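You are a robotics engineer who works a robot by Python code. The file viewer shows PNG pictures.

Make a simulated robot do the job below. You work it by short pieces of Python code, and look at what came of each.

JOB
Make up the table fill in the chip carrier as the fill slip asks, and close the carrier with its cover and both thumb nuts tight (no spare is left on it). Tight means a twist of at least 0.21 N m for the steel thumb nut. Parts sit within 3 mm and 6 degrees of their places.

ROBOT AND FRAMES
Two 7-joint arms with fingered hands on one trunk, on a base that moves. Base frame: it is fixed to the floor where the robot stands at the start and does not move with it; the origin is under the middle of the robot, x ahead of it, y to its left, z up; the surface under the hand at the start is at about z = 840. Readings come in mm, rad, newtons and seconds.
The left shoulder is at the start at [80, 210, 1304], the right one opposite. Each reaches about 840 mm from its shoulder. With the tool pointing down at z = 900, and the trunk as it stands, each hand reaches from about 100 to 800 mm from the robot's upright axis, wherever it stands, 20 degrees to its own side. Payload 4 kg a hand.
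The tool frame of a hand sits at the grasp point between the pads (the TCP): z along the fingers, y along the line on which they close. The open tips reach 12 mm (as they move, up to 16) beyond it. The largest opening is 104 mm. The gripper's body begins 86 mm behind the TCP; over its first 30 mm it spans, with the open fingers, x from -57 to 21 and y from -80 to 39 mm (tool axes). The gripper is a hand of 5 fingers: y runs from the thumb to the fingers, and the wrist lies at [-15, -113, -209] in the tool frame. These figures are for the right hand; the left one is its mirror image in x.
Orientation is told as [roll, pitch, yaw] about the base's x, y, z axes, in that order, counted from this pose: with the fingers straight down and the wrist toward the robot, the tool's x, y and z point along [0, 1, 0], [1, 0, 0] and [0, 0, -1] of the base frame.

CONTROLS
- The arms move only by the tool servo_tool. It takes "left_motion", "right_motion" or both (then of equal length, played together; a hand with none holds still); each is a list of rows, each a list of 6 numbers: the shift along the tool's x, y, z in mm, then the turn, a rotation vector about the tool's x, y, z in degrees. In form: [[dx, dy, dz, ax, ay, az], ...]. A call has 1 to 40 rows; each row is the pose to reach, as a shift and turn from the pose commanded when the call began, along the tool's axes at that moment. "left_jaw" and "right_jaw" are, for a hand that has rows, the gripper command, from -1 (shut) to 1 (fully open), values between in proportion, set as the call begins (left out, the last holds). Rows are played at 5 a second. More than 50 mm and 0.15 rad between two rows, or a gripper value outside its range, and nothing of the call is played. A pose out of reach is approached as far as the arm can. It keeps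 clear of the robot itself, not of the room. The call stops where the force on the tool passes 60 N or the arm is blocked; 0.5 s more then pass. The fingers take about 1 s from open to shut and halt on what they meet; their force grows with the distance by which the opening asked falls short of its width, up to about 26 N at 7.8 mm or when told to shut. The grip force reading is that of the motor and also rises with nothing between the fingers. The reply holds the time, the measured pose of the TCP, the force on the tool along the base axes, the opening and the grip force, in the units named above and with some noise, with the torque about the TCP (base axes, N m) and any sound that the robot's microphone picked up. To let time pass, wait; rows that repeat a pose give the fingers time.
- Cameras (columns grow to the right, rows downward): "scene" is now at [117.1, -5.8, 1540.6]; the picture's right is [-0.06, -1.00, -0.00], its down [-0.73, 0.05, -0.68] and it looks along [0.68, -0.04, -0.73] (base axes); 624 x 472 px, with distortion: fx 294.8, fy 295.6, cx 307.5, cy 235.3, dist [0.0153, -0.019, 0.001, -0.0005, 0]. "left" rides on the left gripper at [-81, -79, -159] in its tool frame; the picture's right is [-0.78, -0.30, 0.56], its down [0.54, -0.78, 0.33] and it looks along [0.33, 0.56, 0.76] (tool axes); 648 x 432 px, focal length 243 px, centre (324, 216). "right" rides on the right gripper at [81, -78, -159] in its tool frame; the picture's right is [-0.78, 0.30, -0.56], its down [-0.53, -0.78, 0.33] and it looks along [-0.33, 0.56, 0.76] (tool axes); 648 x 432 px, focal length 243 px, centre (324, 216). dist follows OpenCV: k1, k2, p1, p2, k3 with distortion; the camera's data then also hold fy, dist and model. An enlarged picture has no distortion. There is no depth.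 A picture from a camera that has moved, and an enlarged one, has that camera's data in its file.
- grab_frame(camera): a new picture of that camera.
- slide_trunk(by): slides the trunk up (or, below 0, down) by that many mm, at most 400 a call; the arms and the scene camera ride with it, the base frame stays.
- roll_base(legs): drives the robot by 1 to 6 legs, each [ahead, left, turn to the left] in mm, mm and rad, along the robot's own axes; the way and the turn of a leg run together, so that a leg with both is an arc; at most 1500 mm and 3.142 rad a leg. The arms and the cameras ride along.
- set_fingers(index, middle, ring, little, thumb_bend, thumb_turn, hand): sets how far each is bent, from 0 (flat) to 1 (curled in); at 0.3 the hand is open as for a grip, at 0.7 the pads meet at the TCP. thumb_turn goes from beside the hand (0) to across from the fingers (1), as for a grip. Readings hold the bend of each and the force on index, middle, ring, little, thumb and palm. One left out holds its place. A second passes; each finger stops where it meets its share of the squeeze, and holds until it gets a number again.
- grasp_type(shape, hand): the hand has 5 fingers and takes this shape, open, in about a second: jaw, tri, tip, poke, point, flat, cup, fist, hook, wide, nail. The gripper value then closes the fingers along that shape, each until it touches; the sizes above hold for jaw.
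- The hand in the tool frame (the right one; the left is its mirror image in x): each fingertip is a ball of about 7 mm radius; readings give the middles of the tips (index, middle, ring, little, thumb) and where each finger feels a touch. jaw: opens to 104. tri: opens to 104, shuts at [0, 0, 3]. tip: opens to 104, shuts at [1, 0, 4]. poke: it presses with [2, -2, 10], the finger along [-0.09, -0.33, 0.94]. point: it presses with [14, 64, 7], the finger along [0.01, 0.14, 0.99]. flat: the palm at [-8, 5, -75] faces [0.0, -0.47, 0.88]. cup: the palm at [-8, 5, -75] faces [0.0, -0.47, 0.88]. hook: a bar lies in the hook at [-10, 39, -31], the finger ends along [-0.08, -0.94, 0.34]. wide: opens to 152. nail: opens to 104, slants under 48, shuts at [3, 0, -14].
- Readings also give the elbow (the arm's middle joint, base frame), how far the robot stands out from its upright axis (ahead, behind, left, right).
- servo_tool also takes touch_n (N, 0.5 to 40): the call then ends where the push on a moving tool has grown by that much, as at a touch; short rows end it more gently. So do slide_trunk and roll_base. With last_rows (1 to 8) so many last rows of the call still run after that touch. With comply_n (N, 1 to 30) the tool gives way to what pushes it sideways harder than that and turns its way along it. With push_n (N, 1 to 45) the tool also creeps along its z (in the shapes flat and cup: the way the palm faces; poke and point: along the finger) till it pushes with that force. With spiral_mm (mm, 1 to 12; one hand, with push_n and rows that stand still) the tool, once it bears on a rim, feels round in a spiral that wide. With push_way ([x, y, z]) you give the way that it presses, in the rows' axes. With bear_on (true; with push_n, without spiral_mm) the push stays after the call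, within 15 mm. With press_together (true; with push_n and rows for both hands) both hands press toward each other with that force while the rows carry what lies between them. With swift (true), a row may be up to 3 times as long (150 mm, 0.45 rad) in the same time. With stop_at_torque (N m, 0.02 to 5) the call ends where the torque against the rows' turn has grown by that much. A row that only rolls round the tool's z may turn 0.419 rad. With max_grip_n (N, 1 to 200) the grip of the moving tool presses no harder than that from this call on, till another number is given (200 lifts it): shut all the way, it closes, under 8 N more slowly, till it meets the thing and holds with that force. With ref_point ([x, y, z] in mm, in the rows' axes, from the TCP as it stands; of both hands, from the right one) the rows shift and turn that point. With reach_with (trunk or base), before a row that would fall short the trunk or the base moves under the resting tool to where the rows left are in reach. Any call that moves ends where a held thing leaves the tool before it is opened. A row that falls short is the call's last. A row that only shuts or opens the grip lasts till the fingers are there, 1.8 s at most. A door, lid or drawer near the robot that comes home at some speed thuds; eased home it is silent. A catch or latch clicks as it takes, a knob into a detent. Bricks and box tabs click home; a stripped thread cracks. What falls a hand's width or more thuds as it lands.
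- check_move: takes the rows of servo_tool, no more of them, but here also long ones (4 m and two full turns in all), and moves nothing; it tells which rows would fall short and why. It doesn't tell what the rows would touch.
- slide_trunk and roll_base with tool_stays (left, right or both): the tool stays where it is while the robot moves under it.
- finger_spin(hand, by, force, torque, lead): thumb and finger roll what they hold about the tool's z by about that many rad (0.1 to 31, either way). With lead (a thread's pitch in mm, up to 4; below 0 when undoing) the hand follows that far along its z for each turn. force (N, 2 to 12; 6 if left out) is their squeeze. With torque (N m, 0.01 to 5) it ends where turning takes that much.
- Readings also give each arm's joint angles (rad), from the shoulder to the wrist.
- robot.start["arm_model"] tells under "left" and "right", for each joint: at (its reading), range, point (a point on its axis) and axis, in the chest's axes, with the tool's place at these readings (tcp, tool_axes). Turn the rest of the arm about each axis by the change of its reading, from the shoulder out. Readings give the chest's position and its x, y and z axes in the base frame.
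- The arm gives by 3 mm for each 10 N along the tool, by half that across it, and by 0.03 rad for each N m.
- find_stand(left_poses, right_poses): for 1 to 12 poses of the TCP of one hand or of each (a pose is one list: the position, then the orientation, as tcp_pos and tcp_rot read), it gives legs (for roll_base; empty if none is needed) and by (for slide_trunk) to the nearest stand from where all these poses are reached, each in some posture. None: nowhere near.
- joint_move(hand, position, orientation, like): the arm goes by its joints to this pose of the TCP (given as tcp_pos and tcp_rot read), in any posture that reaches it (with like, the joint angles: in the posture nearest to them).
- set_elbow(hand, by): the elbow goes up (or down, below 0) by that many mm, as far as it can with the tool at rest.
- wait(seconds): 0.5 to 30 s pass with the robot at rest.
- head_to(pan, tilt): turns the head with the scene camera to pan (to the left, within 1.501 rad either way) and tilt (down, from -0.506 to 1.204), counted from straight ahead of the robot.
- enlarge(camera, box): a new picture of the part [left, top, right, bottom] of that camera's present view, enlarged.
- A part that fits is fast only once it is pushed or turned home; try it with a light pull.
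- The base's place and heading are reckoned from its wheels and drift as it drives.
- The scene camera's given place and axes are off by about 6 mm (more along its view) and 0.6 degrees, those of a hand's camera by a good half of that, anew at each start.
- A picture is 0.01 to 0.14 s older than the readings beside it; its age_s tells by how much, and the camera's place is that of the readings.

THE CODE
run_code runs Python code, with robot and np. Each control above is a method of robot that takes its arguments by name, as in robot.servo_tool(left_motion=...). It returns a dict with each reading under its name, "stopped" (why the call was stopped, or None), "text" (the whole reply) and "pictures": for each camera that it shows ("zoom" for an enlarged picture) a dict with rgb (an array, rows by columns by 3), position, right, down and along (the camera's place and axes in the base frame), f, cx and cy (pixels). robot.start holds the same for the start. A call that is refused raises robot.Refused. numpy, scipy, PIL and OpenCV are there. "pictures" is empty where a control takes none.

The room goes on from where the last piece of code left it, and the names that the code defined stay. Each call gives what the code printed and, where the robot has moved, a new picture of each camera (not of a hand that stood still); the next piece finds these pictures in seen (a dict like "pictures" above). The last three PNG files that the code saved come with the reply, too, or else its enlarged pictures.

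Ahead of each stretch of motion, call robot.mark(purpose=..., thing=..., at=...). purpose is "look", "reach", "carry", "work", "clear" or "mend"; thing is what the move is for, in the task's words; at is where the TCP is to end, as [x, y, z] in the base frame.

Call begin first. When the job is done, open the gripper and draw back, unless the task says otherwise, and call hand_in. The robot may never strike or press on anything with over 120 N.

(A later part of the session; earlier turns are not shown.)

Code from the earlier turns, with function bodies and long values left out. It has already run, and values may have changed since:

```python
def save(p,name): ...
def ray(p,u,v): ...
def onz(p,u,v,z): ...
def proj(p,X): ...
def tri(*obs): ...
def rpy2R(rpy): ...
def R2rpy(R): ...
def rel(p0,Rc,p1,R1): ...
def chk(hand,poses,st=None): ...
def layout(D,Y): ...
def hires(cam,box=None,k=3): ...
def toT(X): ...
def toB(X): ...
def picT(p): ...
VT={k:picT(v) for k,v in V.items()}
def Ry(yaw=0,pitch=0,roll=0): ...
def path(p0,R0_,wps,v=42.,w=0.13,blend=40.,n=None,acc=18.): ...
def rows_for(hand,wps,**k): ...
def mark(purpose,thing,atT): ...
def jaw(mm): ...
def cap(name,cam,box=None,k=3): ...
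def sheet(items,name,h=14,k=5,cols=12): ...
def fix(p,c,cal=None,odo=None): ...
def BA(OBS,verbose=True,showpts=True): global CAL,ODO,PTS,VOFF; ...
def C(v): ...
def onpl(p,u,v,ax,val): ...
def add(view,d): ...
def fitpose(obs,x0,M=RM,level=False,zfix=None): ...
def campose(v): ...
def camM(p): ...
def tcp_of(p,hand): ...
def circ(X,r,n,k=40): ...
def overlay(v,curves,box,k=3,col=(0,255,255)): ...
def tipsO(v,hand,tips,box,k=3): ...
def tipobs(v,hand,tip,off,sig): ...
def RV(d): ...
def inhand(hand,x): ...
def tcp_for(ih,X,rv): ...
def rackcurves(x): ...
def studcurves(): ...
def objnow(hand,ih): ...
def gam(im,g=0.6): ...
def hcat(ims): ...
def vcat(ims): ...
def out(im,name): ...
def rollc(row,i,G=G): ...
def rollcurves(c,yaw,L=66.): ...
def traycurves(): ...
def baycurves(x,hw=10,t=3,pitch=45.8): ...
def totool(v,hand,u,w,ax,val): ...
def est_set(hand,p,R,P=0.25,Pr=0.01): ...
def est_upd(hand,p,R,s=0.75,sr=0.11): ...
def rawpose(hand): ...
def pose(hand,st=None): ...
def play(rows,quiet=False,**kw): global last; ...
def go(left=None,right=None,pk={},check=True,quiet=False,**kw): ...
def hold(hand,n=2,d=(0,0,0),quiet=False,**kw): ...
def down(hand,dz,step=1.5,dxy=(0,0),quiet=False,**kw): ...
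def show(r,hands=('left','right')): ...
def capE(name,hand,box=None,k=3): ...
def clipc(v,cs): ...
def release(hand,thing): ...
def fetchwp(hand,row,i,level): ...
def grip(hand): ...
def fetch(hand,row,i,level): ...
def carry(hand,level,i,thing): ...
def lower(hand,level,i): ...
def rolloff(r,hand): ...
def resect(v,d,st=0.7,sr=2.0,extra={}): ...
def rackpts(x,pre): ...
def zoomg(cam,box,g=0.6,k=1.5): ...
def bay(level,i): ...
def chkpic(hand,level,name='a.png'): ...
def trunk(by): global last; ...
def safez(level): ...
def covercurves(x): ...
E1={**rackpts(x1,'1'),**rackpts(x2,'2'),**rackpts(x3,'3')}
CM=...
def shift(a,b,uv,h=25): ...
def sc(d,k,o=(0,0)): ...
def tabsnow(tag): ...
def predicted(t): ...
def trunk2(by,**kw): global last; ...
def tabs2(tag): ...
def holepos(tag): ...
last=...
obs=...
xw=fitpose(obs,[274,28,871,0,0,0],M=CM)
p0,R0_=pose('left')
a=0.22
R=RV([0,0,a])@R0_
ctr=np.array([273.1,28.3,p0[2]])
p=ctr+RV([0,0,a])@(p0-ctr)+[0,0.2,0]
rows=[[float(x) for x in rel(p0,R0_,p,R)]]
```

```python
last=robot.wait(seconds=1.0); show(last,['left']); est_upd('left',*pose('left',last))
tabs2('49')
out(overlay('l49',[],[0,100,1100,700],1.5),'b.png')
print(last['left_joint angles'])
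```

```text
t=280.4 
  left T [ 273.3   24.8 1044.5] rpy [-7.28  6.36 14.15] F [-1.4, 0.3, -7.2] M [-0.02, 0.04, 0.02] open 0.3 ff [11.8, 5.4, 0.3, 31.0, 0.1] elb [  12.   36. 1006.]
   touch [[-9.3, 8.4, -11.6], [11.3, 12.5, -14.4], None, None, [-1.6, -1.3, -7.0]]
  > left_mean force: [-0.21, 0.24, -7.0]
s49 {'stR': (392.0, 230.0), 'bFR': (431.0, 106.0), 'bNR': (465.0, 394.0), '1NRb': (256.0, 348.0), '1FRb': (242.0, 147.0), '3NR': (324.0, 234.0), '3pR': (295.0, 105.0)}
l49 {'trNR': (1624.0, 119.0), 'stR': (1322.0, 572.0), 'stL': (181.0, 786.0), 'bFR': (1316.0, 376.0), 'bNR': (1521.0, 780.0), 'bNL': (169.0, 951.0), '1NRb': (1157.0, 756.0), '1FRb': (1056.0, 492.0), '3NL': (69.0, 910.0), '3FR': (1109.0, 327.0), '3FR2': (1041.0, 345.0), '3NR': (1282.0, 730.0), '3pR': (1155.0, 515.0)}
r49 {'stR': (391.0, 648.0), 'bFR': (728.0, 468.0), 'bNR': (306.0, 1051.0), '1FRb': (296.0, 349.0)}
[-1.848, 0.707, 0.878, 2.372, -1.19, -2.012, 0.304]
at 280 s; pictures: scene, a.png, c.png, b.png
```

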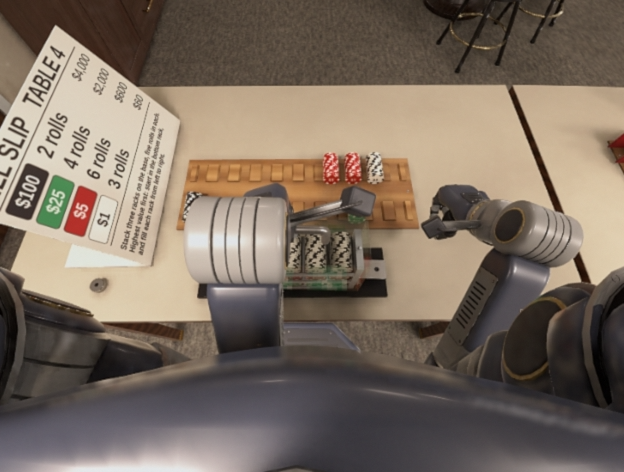

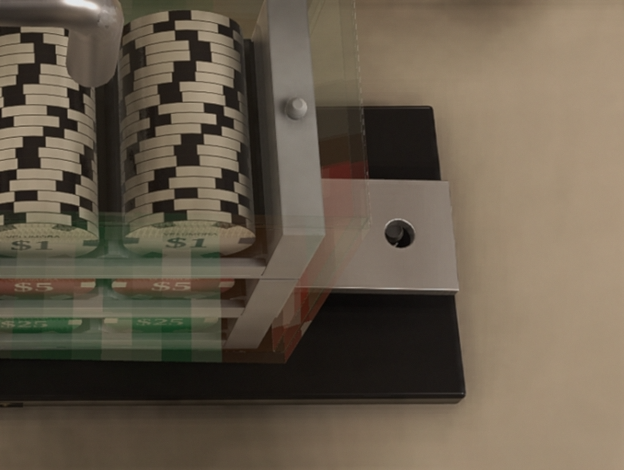

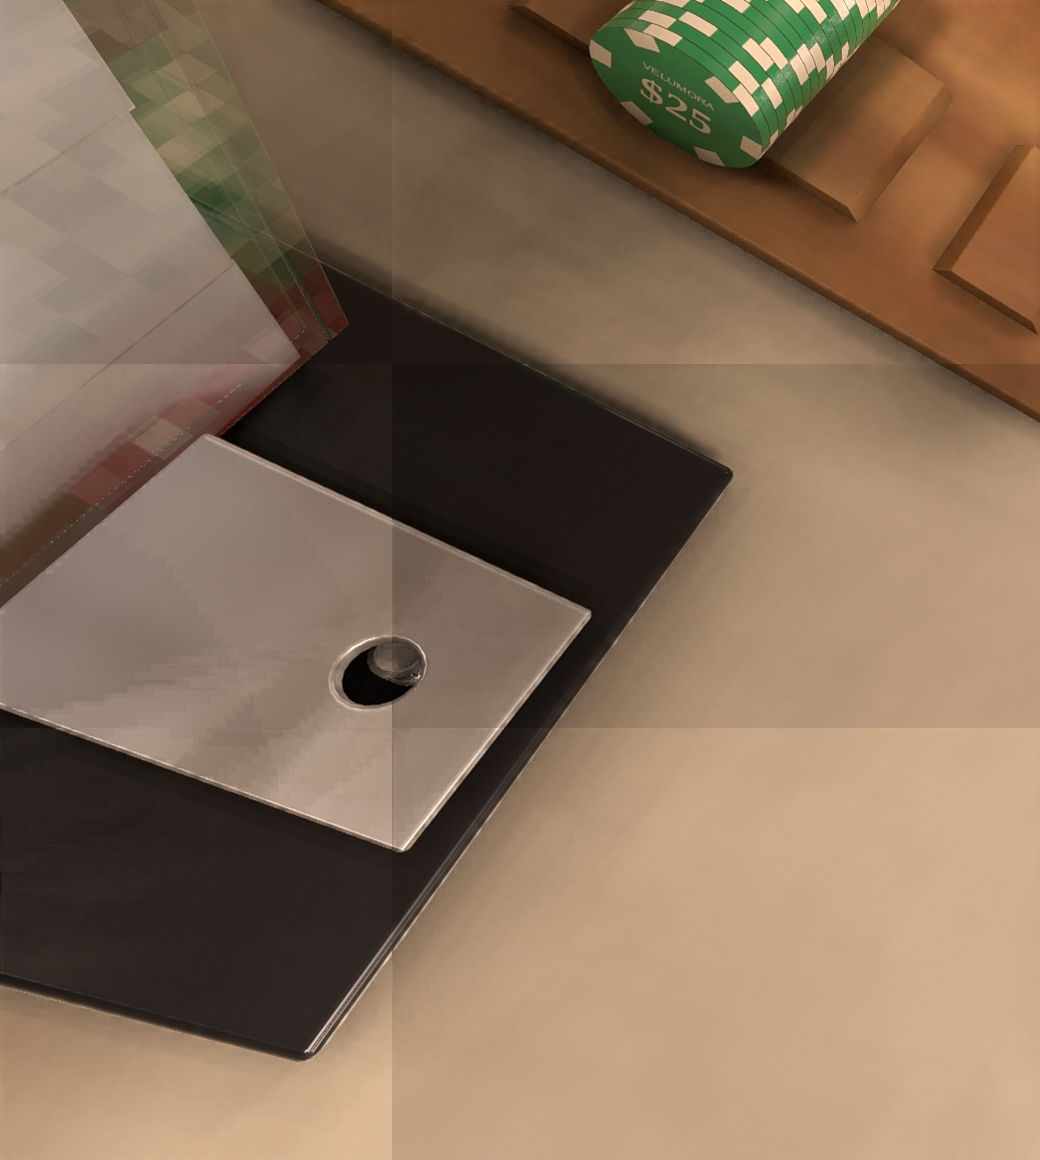

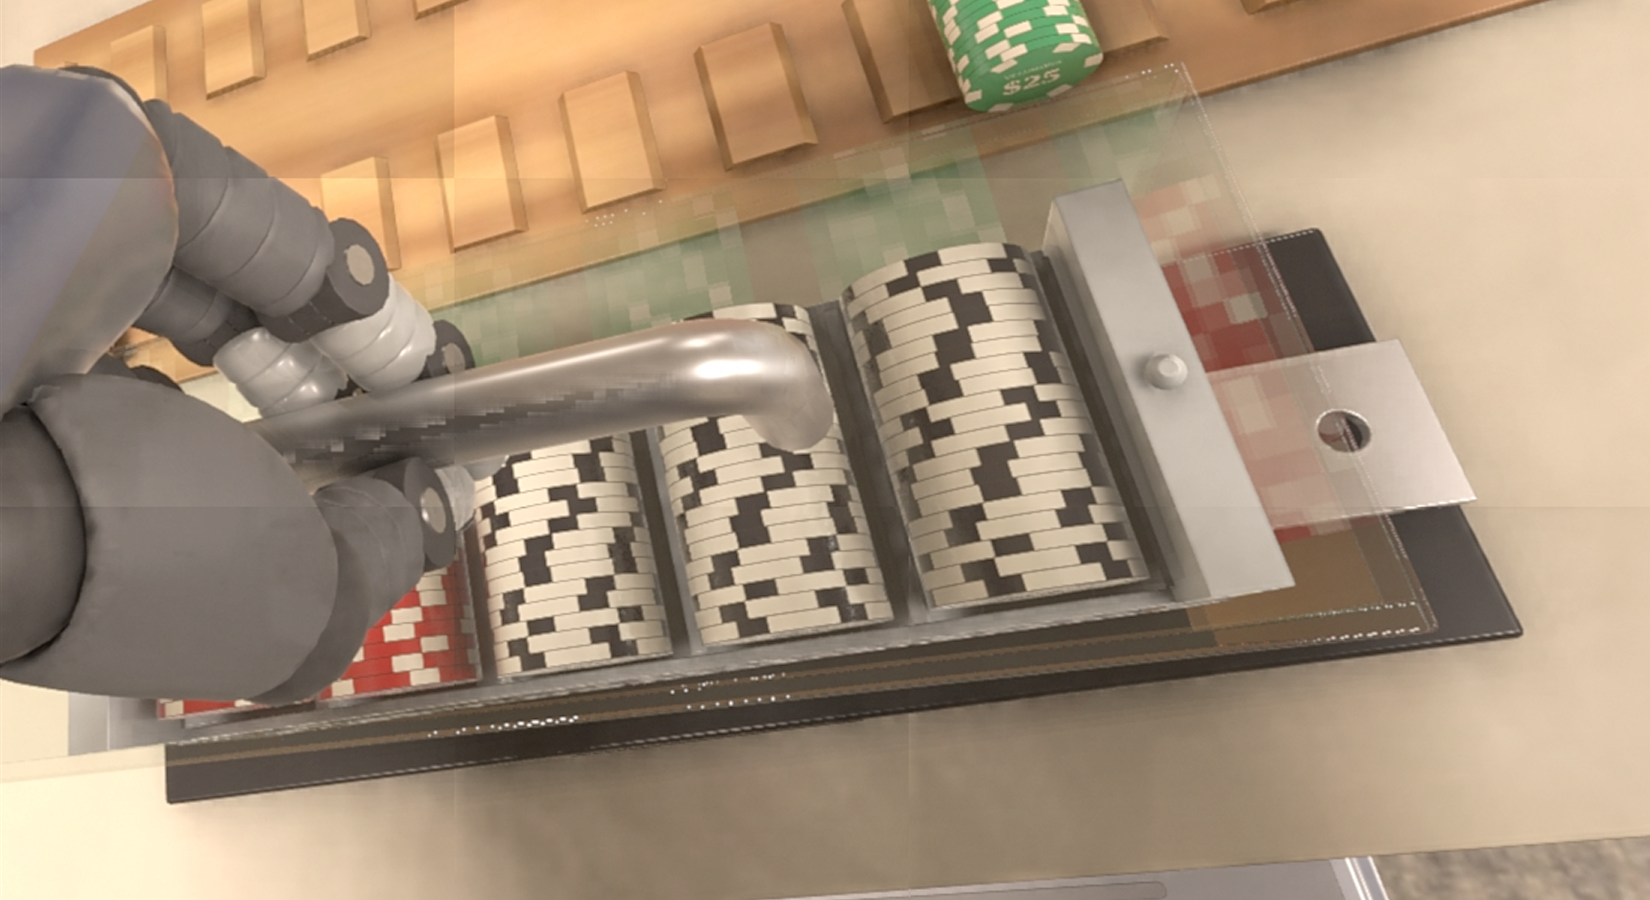

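```python
mark('mend','cover',pose('left')[0])
ims=[holepos('50a')]
last=robot.set_fingers(little=1.0,hand='left'); show(last,['left']); print(last['left_fingertips'],last['left_bend'],last['left_grip_force'])
ims.append(holepos('50a'))
out(hcat(ims),'a.png')
print(last['text'][-400:])
```

```text
t=281.3 
  left T [ 273.3   24.8 1044.5] rpy [-7.28  6.36 14.15] F [0.1, 0.0, -6.1] M [-0.02, 0.05, -0.01] open 0.3 ff [12.1, 5.5, 0.2, 31.6, 0.0] elb [  12.   36. 1006.]
   touch [[-7.9, 8.3, -13.0], [11.7, 12.1, -14.7], None, None, [0.2, -2.2, -6.4]]
  > left_mean force: [-0.06, 0.29, -7.08]
[[-9.2, 3.9, 3.8], [10.4, -2.3, 0.0], [24.6, -4.2, -64.6], [35.2, -9.2, -67.6], [0.5, -2.0, -0.2]] [0.71, 0.73, 1.0, 1.0, 0.71, 1.0] 25.1
.8]]
right_joint angles: [0.518, -0.15, -0.127, 2.372, 0.222, -1.618, -0.325]
right_elbow: [323.0, -150.6, 950.1]
trunk travel left (down, up): [-618.0, 222.0]
robot x, y, heading: [314.0, 32.5, -0.073]
stands out: [390.0, 270.0, 296.0, 318.0]
chest position: [315.3, 28.7, 1242.4]
chest axes: [[0.9976, -0.0698, -0.0013], [0.0698, 0.9976, 0.0007], [0.0013, -0.0008, 1.0]]
head pan, tilt: [0.0, 1.15]
at 281 s; pictures: scene, a.png
```

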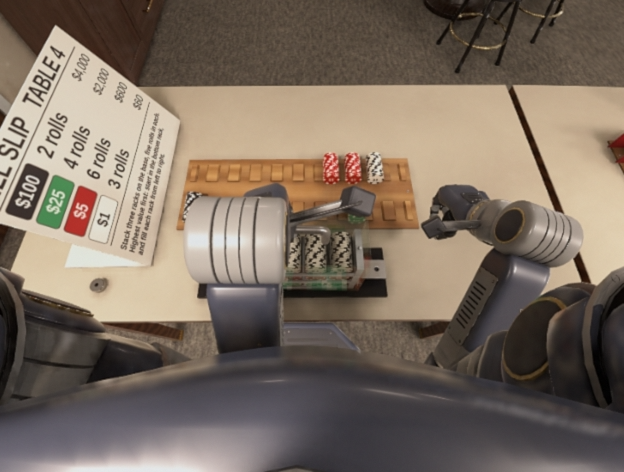

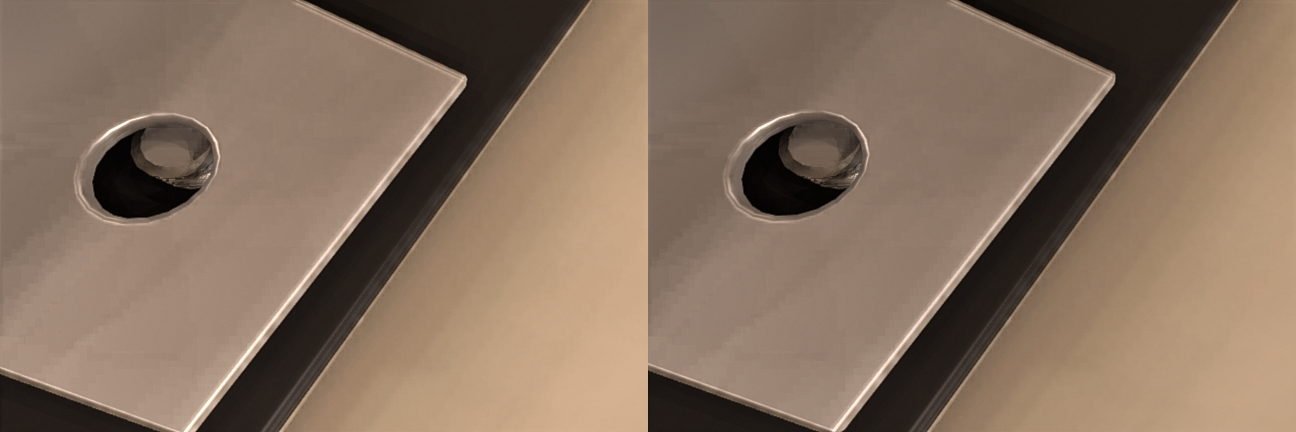

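```python
resect('s49',{'bFR':(432,106.5),'bNR':(465,396.5),'3NR':(325,234),'3pR':(297,106)},extra=E1)
resect('l49',sc({'bFR':(1319,229),'bNR':(1522,632),'bNL':(167,801),'3FR':(1121,180),'3FR2':(1053,198),'3NR':(1294,586),'3NL':(68,755),'3pR':(1167,369)},1.5,(0,100)),extra=E1)
resect('r49',{'bFR':(733,472),'bNR':(305,1054),'1FRb':(299,357),'stR':(396,656)},extra=E1)
obs={'s49':{'hR':(399.5,233),'RFO':(448,181),'RNO':(457,290)},
 'l49':sc({'hR':(1344,430),'RFO':(1397,338),'RNO':(1476,498),'TFR':(1183,62)},1.5,(0,100)),
 'r49':{'hR':(378,672),'RFO':(591,612),'RNO':(403,851),'RFI':(205,433)}}
xw=fitpose(obs,[274,28,871,0,0,0],M=CM)
R=RV(xw[3:]); print('bar',xw[:3]+R@[0,0,187],'hR',xw[:3]+R@CM['hR'],'hL',xw[:3]+R@CM['hL'])
out(vcat([overlay('l49',covercurves(xw),[0,560,420,660],4),overlay('l49',covercurves(xw),[680,440,1100,560],4)]),'a.png')
```

```text
s49 off [-0.16 -0.07  0.1   0.22 -0.3  -0.72] res [-0.   0.9  0.5 -1.   0.1  0.5 -0.6 -0.5]
l49 off [-2.54 -0.2   1.22 -1.91  4.46 -5.39] res [ 1.   0.3  1.1  1.8  0.4 -0.6 -0.7 -0.5 -1.1 -0.5 -0.5 -1.   1.   2.7
 -0.6 -0. ]
r49 off [ 0.01 -1.02 -0.45  1.19 -0.78 -0.26] res [-2.7  1.   4.   2.5  0.6 -1.6 -1.3 -2.1]
   s49 {'hR': (-1.9, 1.3), 'RFO': (1.0, 0.4), 'RNO': (2.6, 0.6)}
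   l49 {'hR': (-2.2, 1.9), 'RFO': (2.1, 0.8), 'RNO': (1.5, 1.6), 'TFR': (0.1, -0.0)}
   r49 {'hR': (-2.1, -2.7), 'RFO': (0.3, -0.5), 'RNO': (0.9, -0.7), 'RFI': (0.3, 0.1)}
pose [274.3   28.47 872.16   0.15   1.06  -0.98] ± [0.39 0.1  0.31 0.11 0.15 0.12]
bar [ 277.74   27.94 1059.12] hR [ 271.4  -146.52  877.42] hL [277.41 203.42 878.3 ]
at 281 s; pictures: a.png
```

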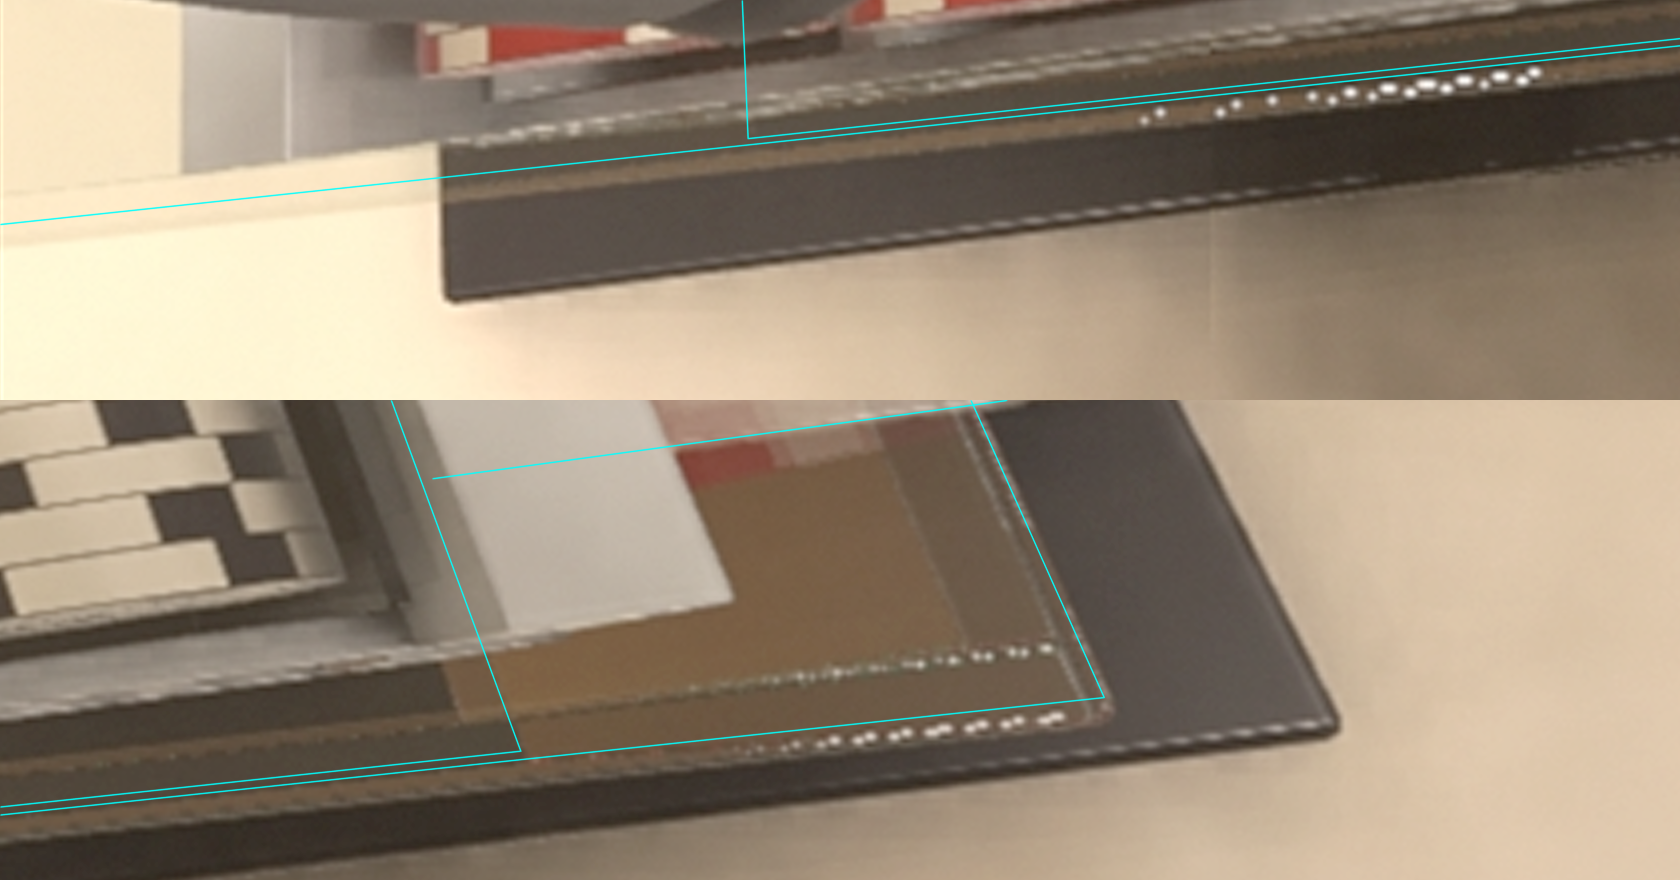

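```python
p0,R0_=pose('left'); a=1.4
R=RV([0,0,a])@R0_
ctr=np.array([274.3,28.3,p0[2]]); p=ctr+RV([0,0,a])@(p0-ctr)+[-1.5,0.0,0.3]
rows=[[float(x) for x in rel(p0,R0_,p0+(p-p0)*f,RV([0,0,a*f])@R0_)] for f in (0.5,1.0)]
c=robot.check_move(left_motion=rows); assert 'every row is in reach' in c['text']
mark('mend','cover',p)
play({'left':rows}); print(last['left_joint angles'],last['left_fingertips'])
ims=[holepos('50a')]
for i in range(2):
    last=robot.wait(seconds=0.5); ims.append(holepos('46a')); show(last,['left'])
tabs2('51')
out(hcat(ims),'a.png')
out(overlay('l51',[],[0,100,1100,700],1.5),'b.png')
```

```text
t=282.2 
  left T [ 271.8   25.7 1044.4] rpy [-7.33  6.3  15.41] F [-0.1, 0.6, -7.4] M [-0.01, 0.04, 0.04] open 0.3 ff [12.2, 5.3, 0.5, 31.7, 0.1] elb [  15.   35. 1011.]
   touch [[-8.4, 7.9, -13.1], [10.4, 11.7, -14.0], [31.4, 14.6, -28.9], None, [-0.4, -1.6, -7.0]]
[-1.852, 0.709, 0.873, 2.367, -1.208, -2.014, 0.326] [[-9.2, 3.9, 3.8], [10.4, -2.3, 0.0], [24.6, -4.2, -64.6], [35.2, -9.2, -67.6], [0.5, -2.0, -0.2]]
t=282.7 
  left T [ 271.1   26.1 1044.1] rpy [-7.33  6.3  15.41] F [0.3, 0.0, -6.8] M [0.0, 0.0, -0.02] open 0.3 ff [12.3, 5.1, 0.3, 31.4, 0.0] elb [  13.   33. 1004.]
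   touch [[-8.7, 7.6, -13.8], [11.0, 11.3, -13.8], [30.8, 14.8, -28.8], None, [0.0, -2.0, -7.4]]
  > left_mean force: [-0.28, 0.08, -7.27]
t=283.2 
  left T [ 271.1   26.1 1044. ] rpy [-7.33  6.3  15.41] F [0.1, 0.3, -7.0] M [-0.03, 0.05, -0.03] open 0.3 ff [12.3, 5.1, 0.3, 31.5, 0.0] elb [  13.   33. 1004.]
   touch [[-9.2, 7.2, -13.2], [10.9, 12.2, -14.2], [30.8, 15.6, -29.4], None, [-0.1, -2.1, -7.1]]
  > left_mean force: [-0.22, -0.1, -7.16]
s51 {'stR': (391.0, 230.0), 'bFR': (431.0, 107.0), 'bNR': (464.0, 394.0), '1NRb': (255.0, 348.0), '1FRb': (242.0, 147.0), '3NR': (324.0, 234.0), '3pR': (295.0, 105.0)}
l51 {'trNR': (1644.0, 134.0), 'stR': (1325.0, 583.0), 'stL': (181.0, 771.0), 'bFR': (1325.0, 387.0), 'bNR': (1519.0, 796.0), 'bNL': (166.0, 933.0), '1NRb': (1154.0, 763.0), '1FRb': (1060.0, 497.0), '3NL': (66.0, 891.0), '3FR': (1117.0, 334.0), '3FR2': (1048.0, 351.0), '3NR': (1279.0, 741.0), '3pR': (1157.0, 525.0)}
r51 {'stR': (392.0, 647.0), 'bFR': (729.0, 467.0), 'bNR': (306.0, 1051.0), '1FRb': (296.0, 349.0)}
at 283 s; pictures: scene, c.png, a.png, b.png
```

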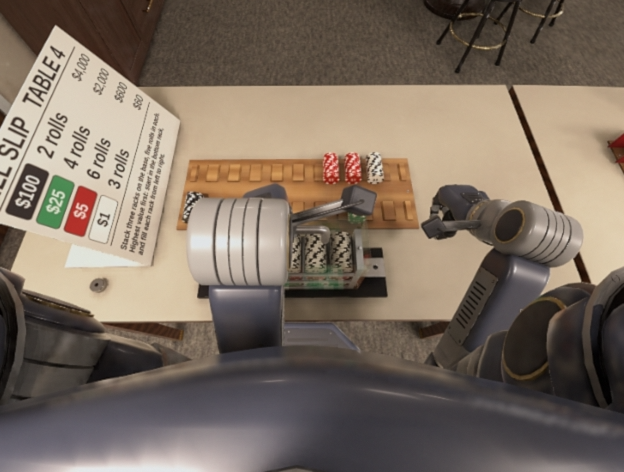

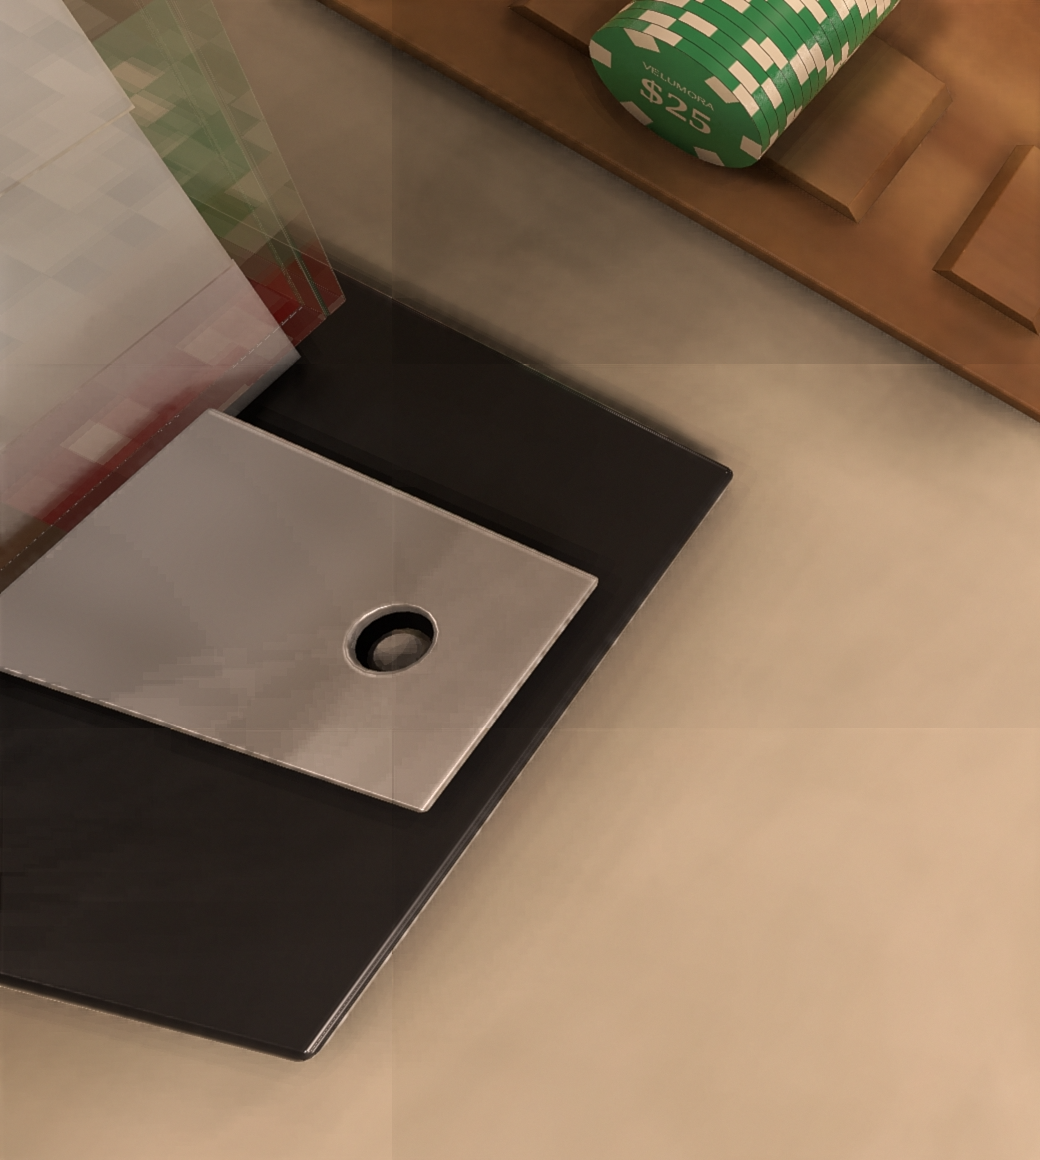

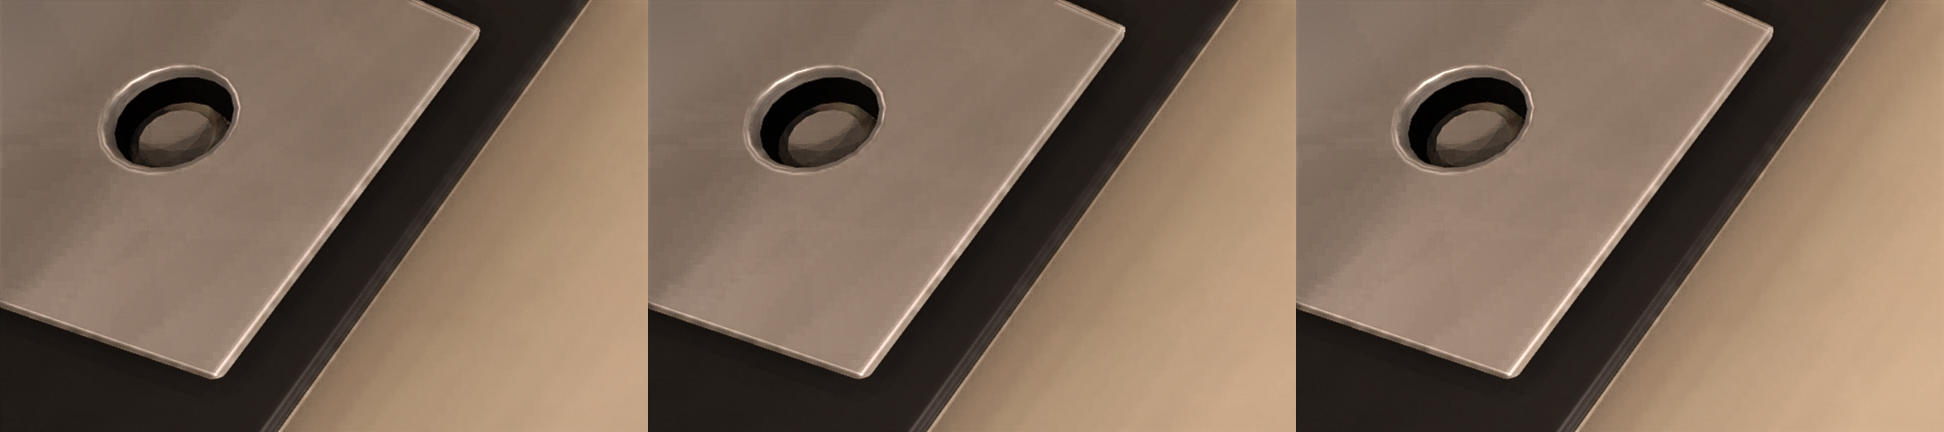

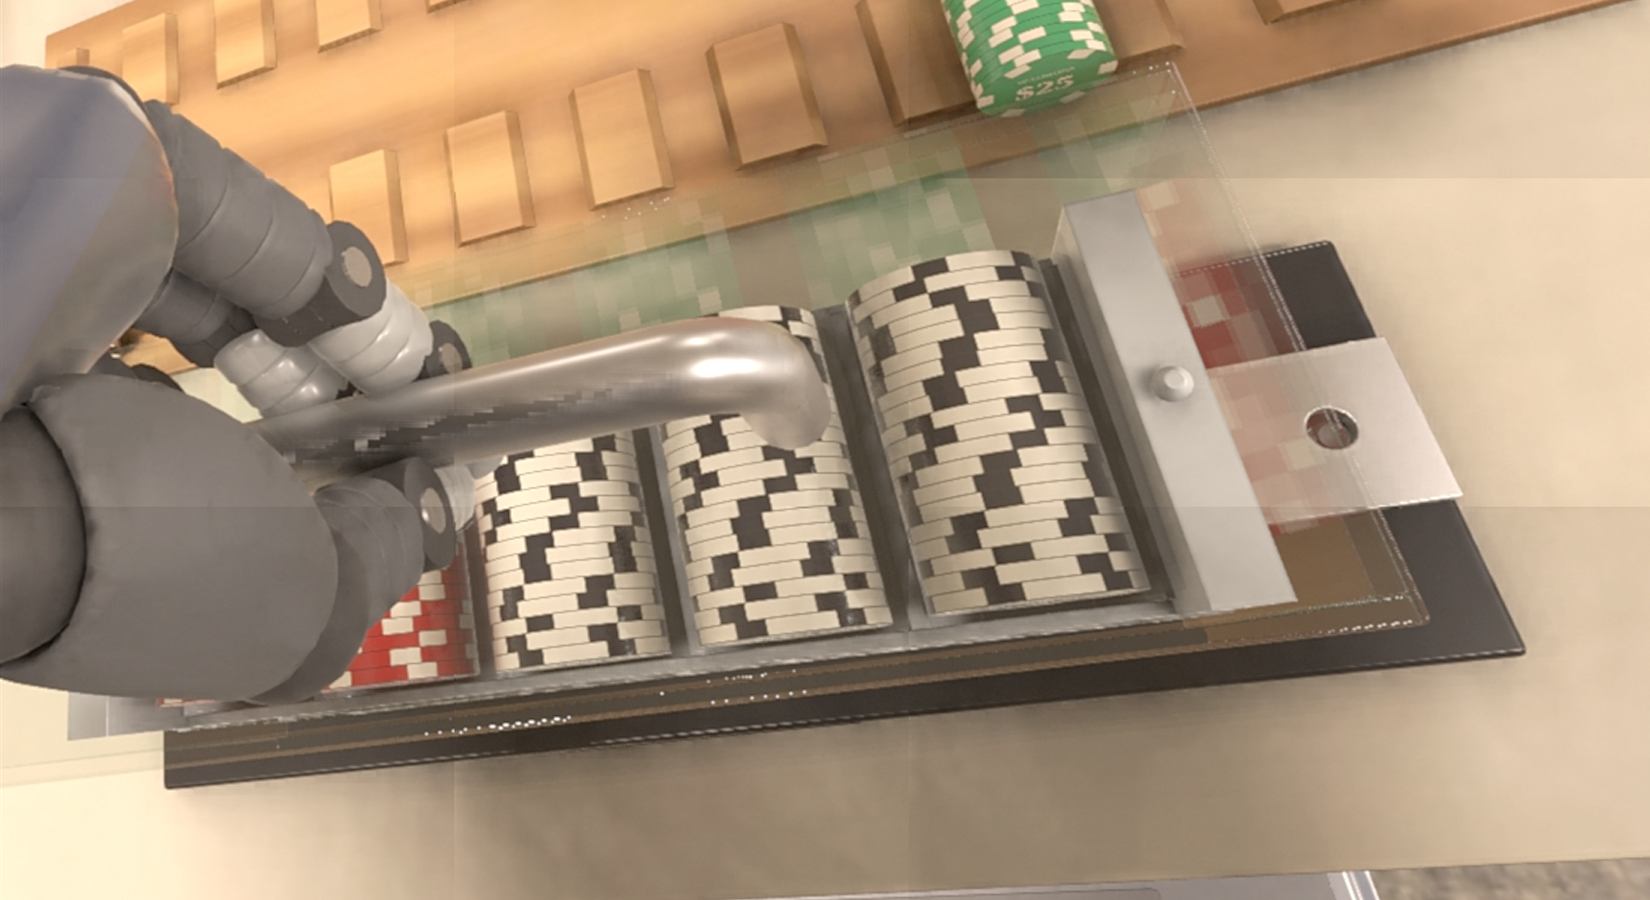

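```python
cap('s51','scene',[310,230,414,308],6); save(VT['s51'],'b.png')
resect('s51',{'bFR':(432,106.5),'bNR':(465,396.5),'3NR':(325,234),'3pR':(297,106)},extra=E1)
resect('l51',sc({'bFR':(1331,241),'bNR':(1525,651),'bNL':(165,786),'3FR':(1133,188),'3FR2':(1064,206),'3NR':(1297,599),'3NL':(67,740),'3pR':(1175,382)},1.5,(0,100)),extra=E1)
resect('r51',{'bFR':(733,472),'bNR':(305,1054),'1FRb':(299,357),'stR':(396,656)},extra=E1)
obs={'l51':sc({'hR':(1332,428),'RFO':(1384,337),'RNO':(1462,494),'TFR':(1176,61)},1.5,(0,100)),
 'r51':{'hR':(391,640),'RFO':(598,578),'RNO':(426,811),'RFI':(211,408)}}
xw=fitpose(obs,[274,28,871,0,0,0],M=CM)
R=RV(xw[3:]); print('bar',xw[:3]+R@[0,0,187],'hR',xw[:3]+R@CM['hR'],'hL',xw[:3]+R@CM['hL'])
print(proj(C('s51'),np.array([CM[n] for n in ('hR','RFO','RNO')])@R.T+xw[:3]))
out(vcat([overlay('l51',covercurves(xw),[0,560,420,660],4),overlay('l51',covercurves(xw),[680,440,1100,560],4)]),'a.png')
```

```text
s51 off [-0.2  -0.07  0.11  0.21 -0.39 -0.71] res [-0.   0.9  0.5 -1.   0.1  0.5 -0.6 -0.5]
l51 off [-3.13 -0.33  1.8  -0.89  4.68 -4.9 ] res [ 1.2  0.2  1.1  1.   0.2 -0.8 -0.6  0.3 -1.  -0.7 -0.5 -0.1  1.2  2.1
 -0.8 -1.3]
r51 off [ 0.05 -1.07 -0.43  1.23 -0.69 -0.24] res [-2.6  1.   4.   2.5  0.6 -1.7 -1.3 -2.1]
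   l51 {'hR': (-2.3, 1.0), 'RFO': (1.2, -0.2), 'RNO': (1.4, 0.9), 'TFR': (0.1, 0.0)}
   r51 {'hR': (-0.6, -3.4), 'RFO': (0.9, 0.7), 'RNO': (-0.1, -1.2), 'RFI': (-0.1, 1.2)}
pose [273.52  30.32 872.08   0.71   1.09   0.85] ± [0.4  0.11 0.33 0.13 0.16 0.12]
bar [ 277.1    28.03 1059.04] hR [ 276.21 -144.72  875.59] hL [271.05 205.21 879.97]
[[390.11 222.53]
 [439.12 168.65]
 [453.07 276.75]]
at 283 s; pictures: b.png, a.png
```

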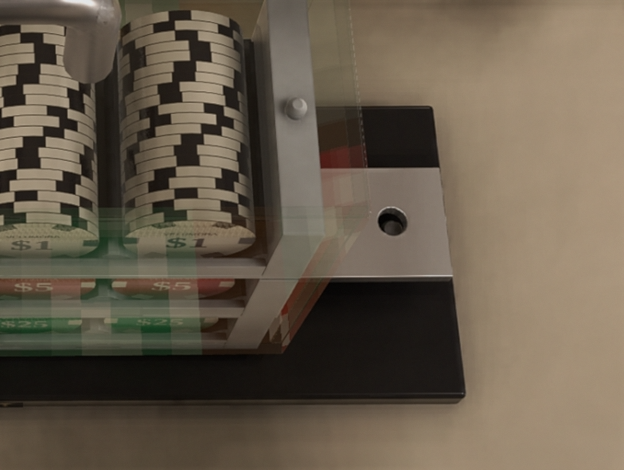

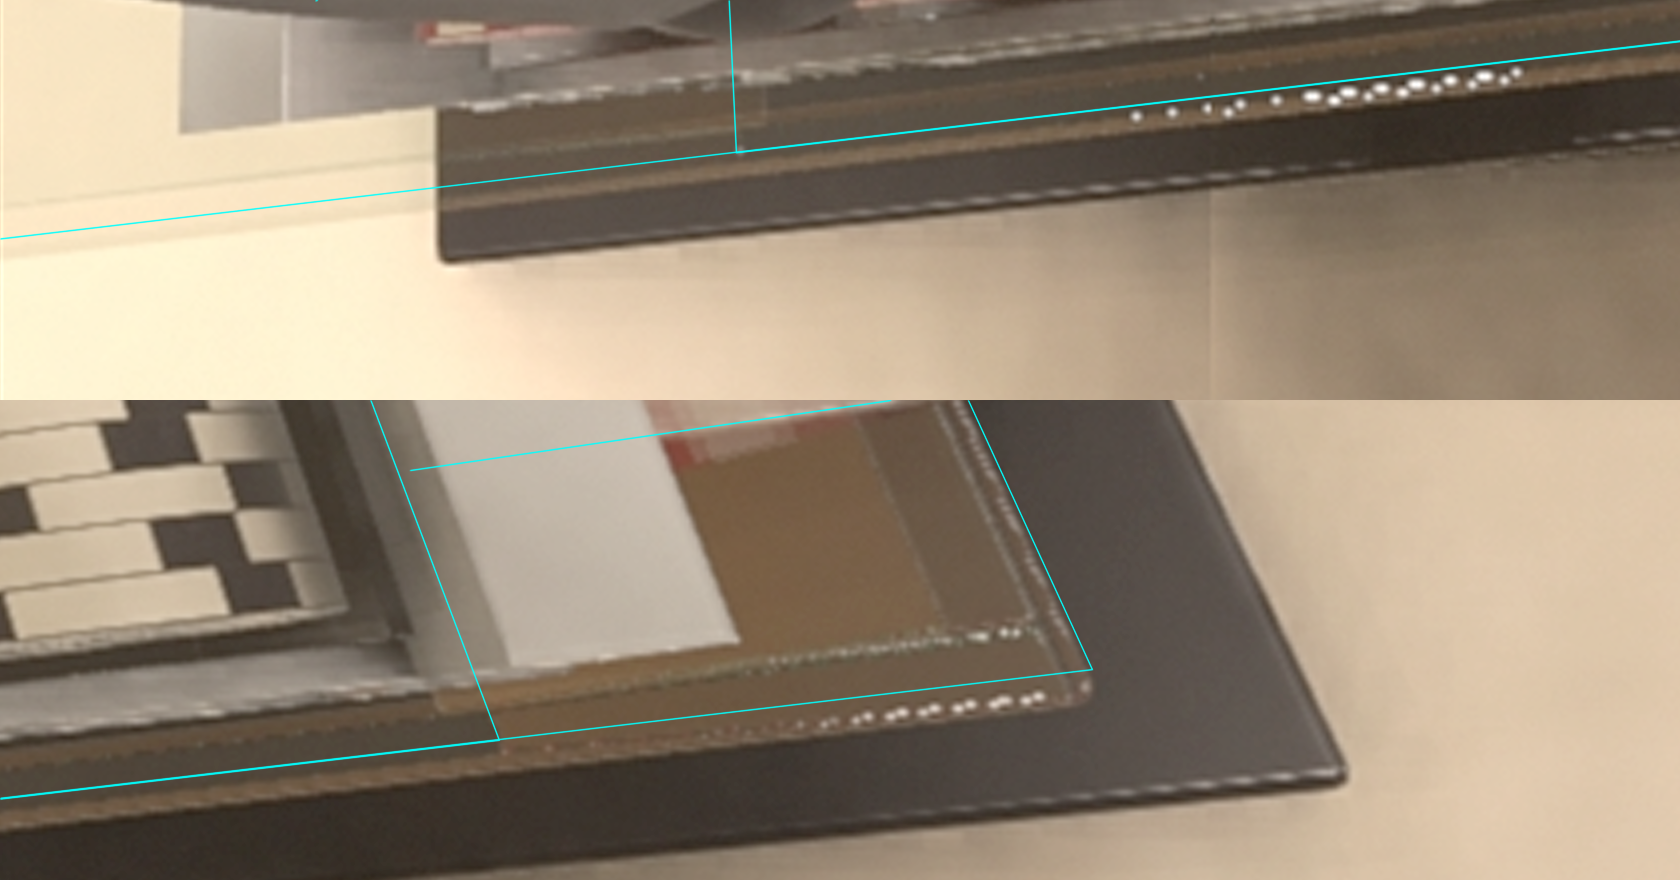

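```python
p0,R0_=pose('left'); a=-0.35
ctr=np.array([273.5,30.3,p0[2]]); p=ctr+RV([0,0,a])@(p0-ctr)+[-0.7,-1.6,0.0]
rows=[[float(x) for x in rel(p0,R0_,p,RV([0,0,a])@R0_)]]
c=robot.check_move(left_motion=rows); assert 'every row is in reach' in c['text']
mark('carry','cover',[p[0],p[1],p[2]-20])
play({'left':rows}); print(last['left_joint angles'],last['left_fingertips'])
ims=[holepos('50a')]
last=robot.wait(seconds=0.5); ims.append(holepos('46a')); show(last,['left'])
tabs2('52')
out(overlay('l52',[],[0,100,1100,700],1.5),'b.png')
```

```text
t=283.9 
  left T [ 272.3   23.8 1044.9] rpy [-7.28  6.36 15.47] F [0.0, -0.2, -6.9] M [-0.03, 0.03, 0.03] open 0.3 ff [12.2, 5.0, 0.4, 31.5, 0.0] elb [  13.   33. 1004.]
   touch [[-9.3, 8.2, -13.1], [11.1, 12.3, -13.7], [31.6, 16.0, -29.6], None, [-0.1, -2.6, -7.1]]
[-1.855, 0.707, 0.871, 2.363, -1.208, -2.012, 0.335] [[-9.2, 3.9, 3.8], [10.4, -2.3, 0.0], [24.6, -4.2, -64.6], [35.2, -9.2, -67.6], [0.5, -2.0, -0.2]]
t=284.4 
  left T [ 272.3   23.8 1044.9] rpy [-7.45  6.3  15.41] F [-0.1, 0.2, -7.4] M [0.0, 0.02, -0.04] open 0.3 ff [12.3, 5.0, 0.3, 31.5, 0.1] elb [  13.   33. 1004.]
   touch [[-8.5, 7.8, -13.1], [10.9, 12.1, -14.0], [30.8, 15.3, -29.4], None, [-0.7, -2.2, -7.2]]
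  > left_mean force: [-0.32, -0.31, -7.14]
s52 {'stR': (391.0, 230.0), 'bFR': (431.0, 107.0), 'bNR': (464.0, 394.0), '1NRb': (255.0, 348.0), '1FRb': (242.0, 147.0), '3NR': (324.0, 234.0), '3pR': (295.0, 105.0)}
l52 {'trNR': (1633.0, 133.0), 'stR': (1318.0, 581.0), 'stL': (178.0, 773.0), 'bFR': (1317.0, 386.0), 'bNR': (1512.0, 793.0), 'bNL': (163.0, 936.0), '1NRb': (1149.0, 762.0), '1FRb': (1054.0, 497.0), '3NL': (63.0, 893.0), '3FR': (1107.0, 334.0), '3FR2': (1039.0, 351.0), '3NR': (1270.0, 738.0), '3pR': (1148.0, 523.0)}
r52 {'stR': (392.0, 647.0), 'bFR': (729.0, 467.0), 'bNR': (307.0, 1050.0), '1FRb': (297.0, 348.0)}
at 284 s; pictures: scene, a.png, c.png, b.png
```

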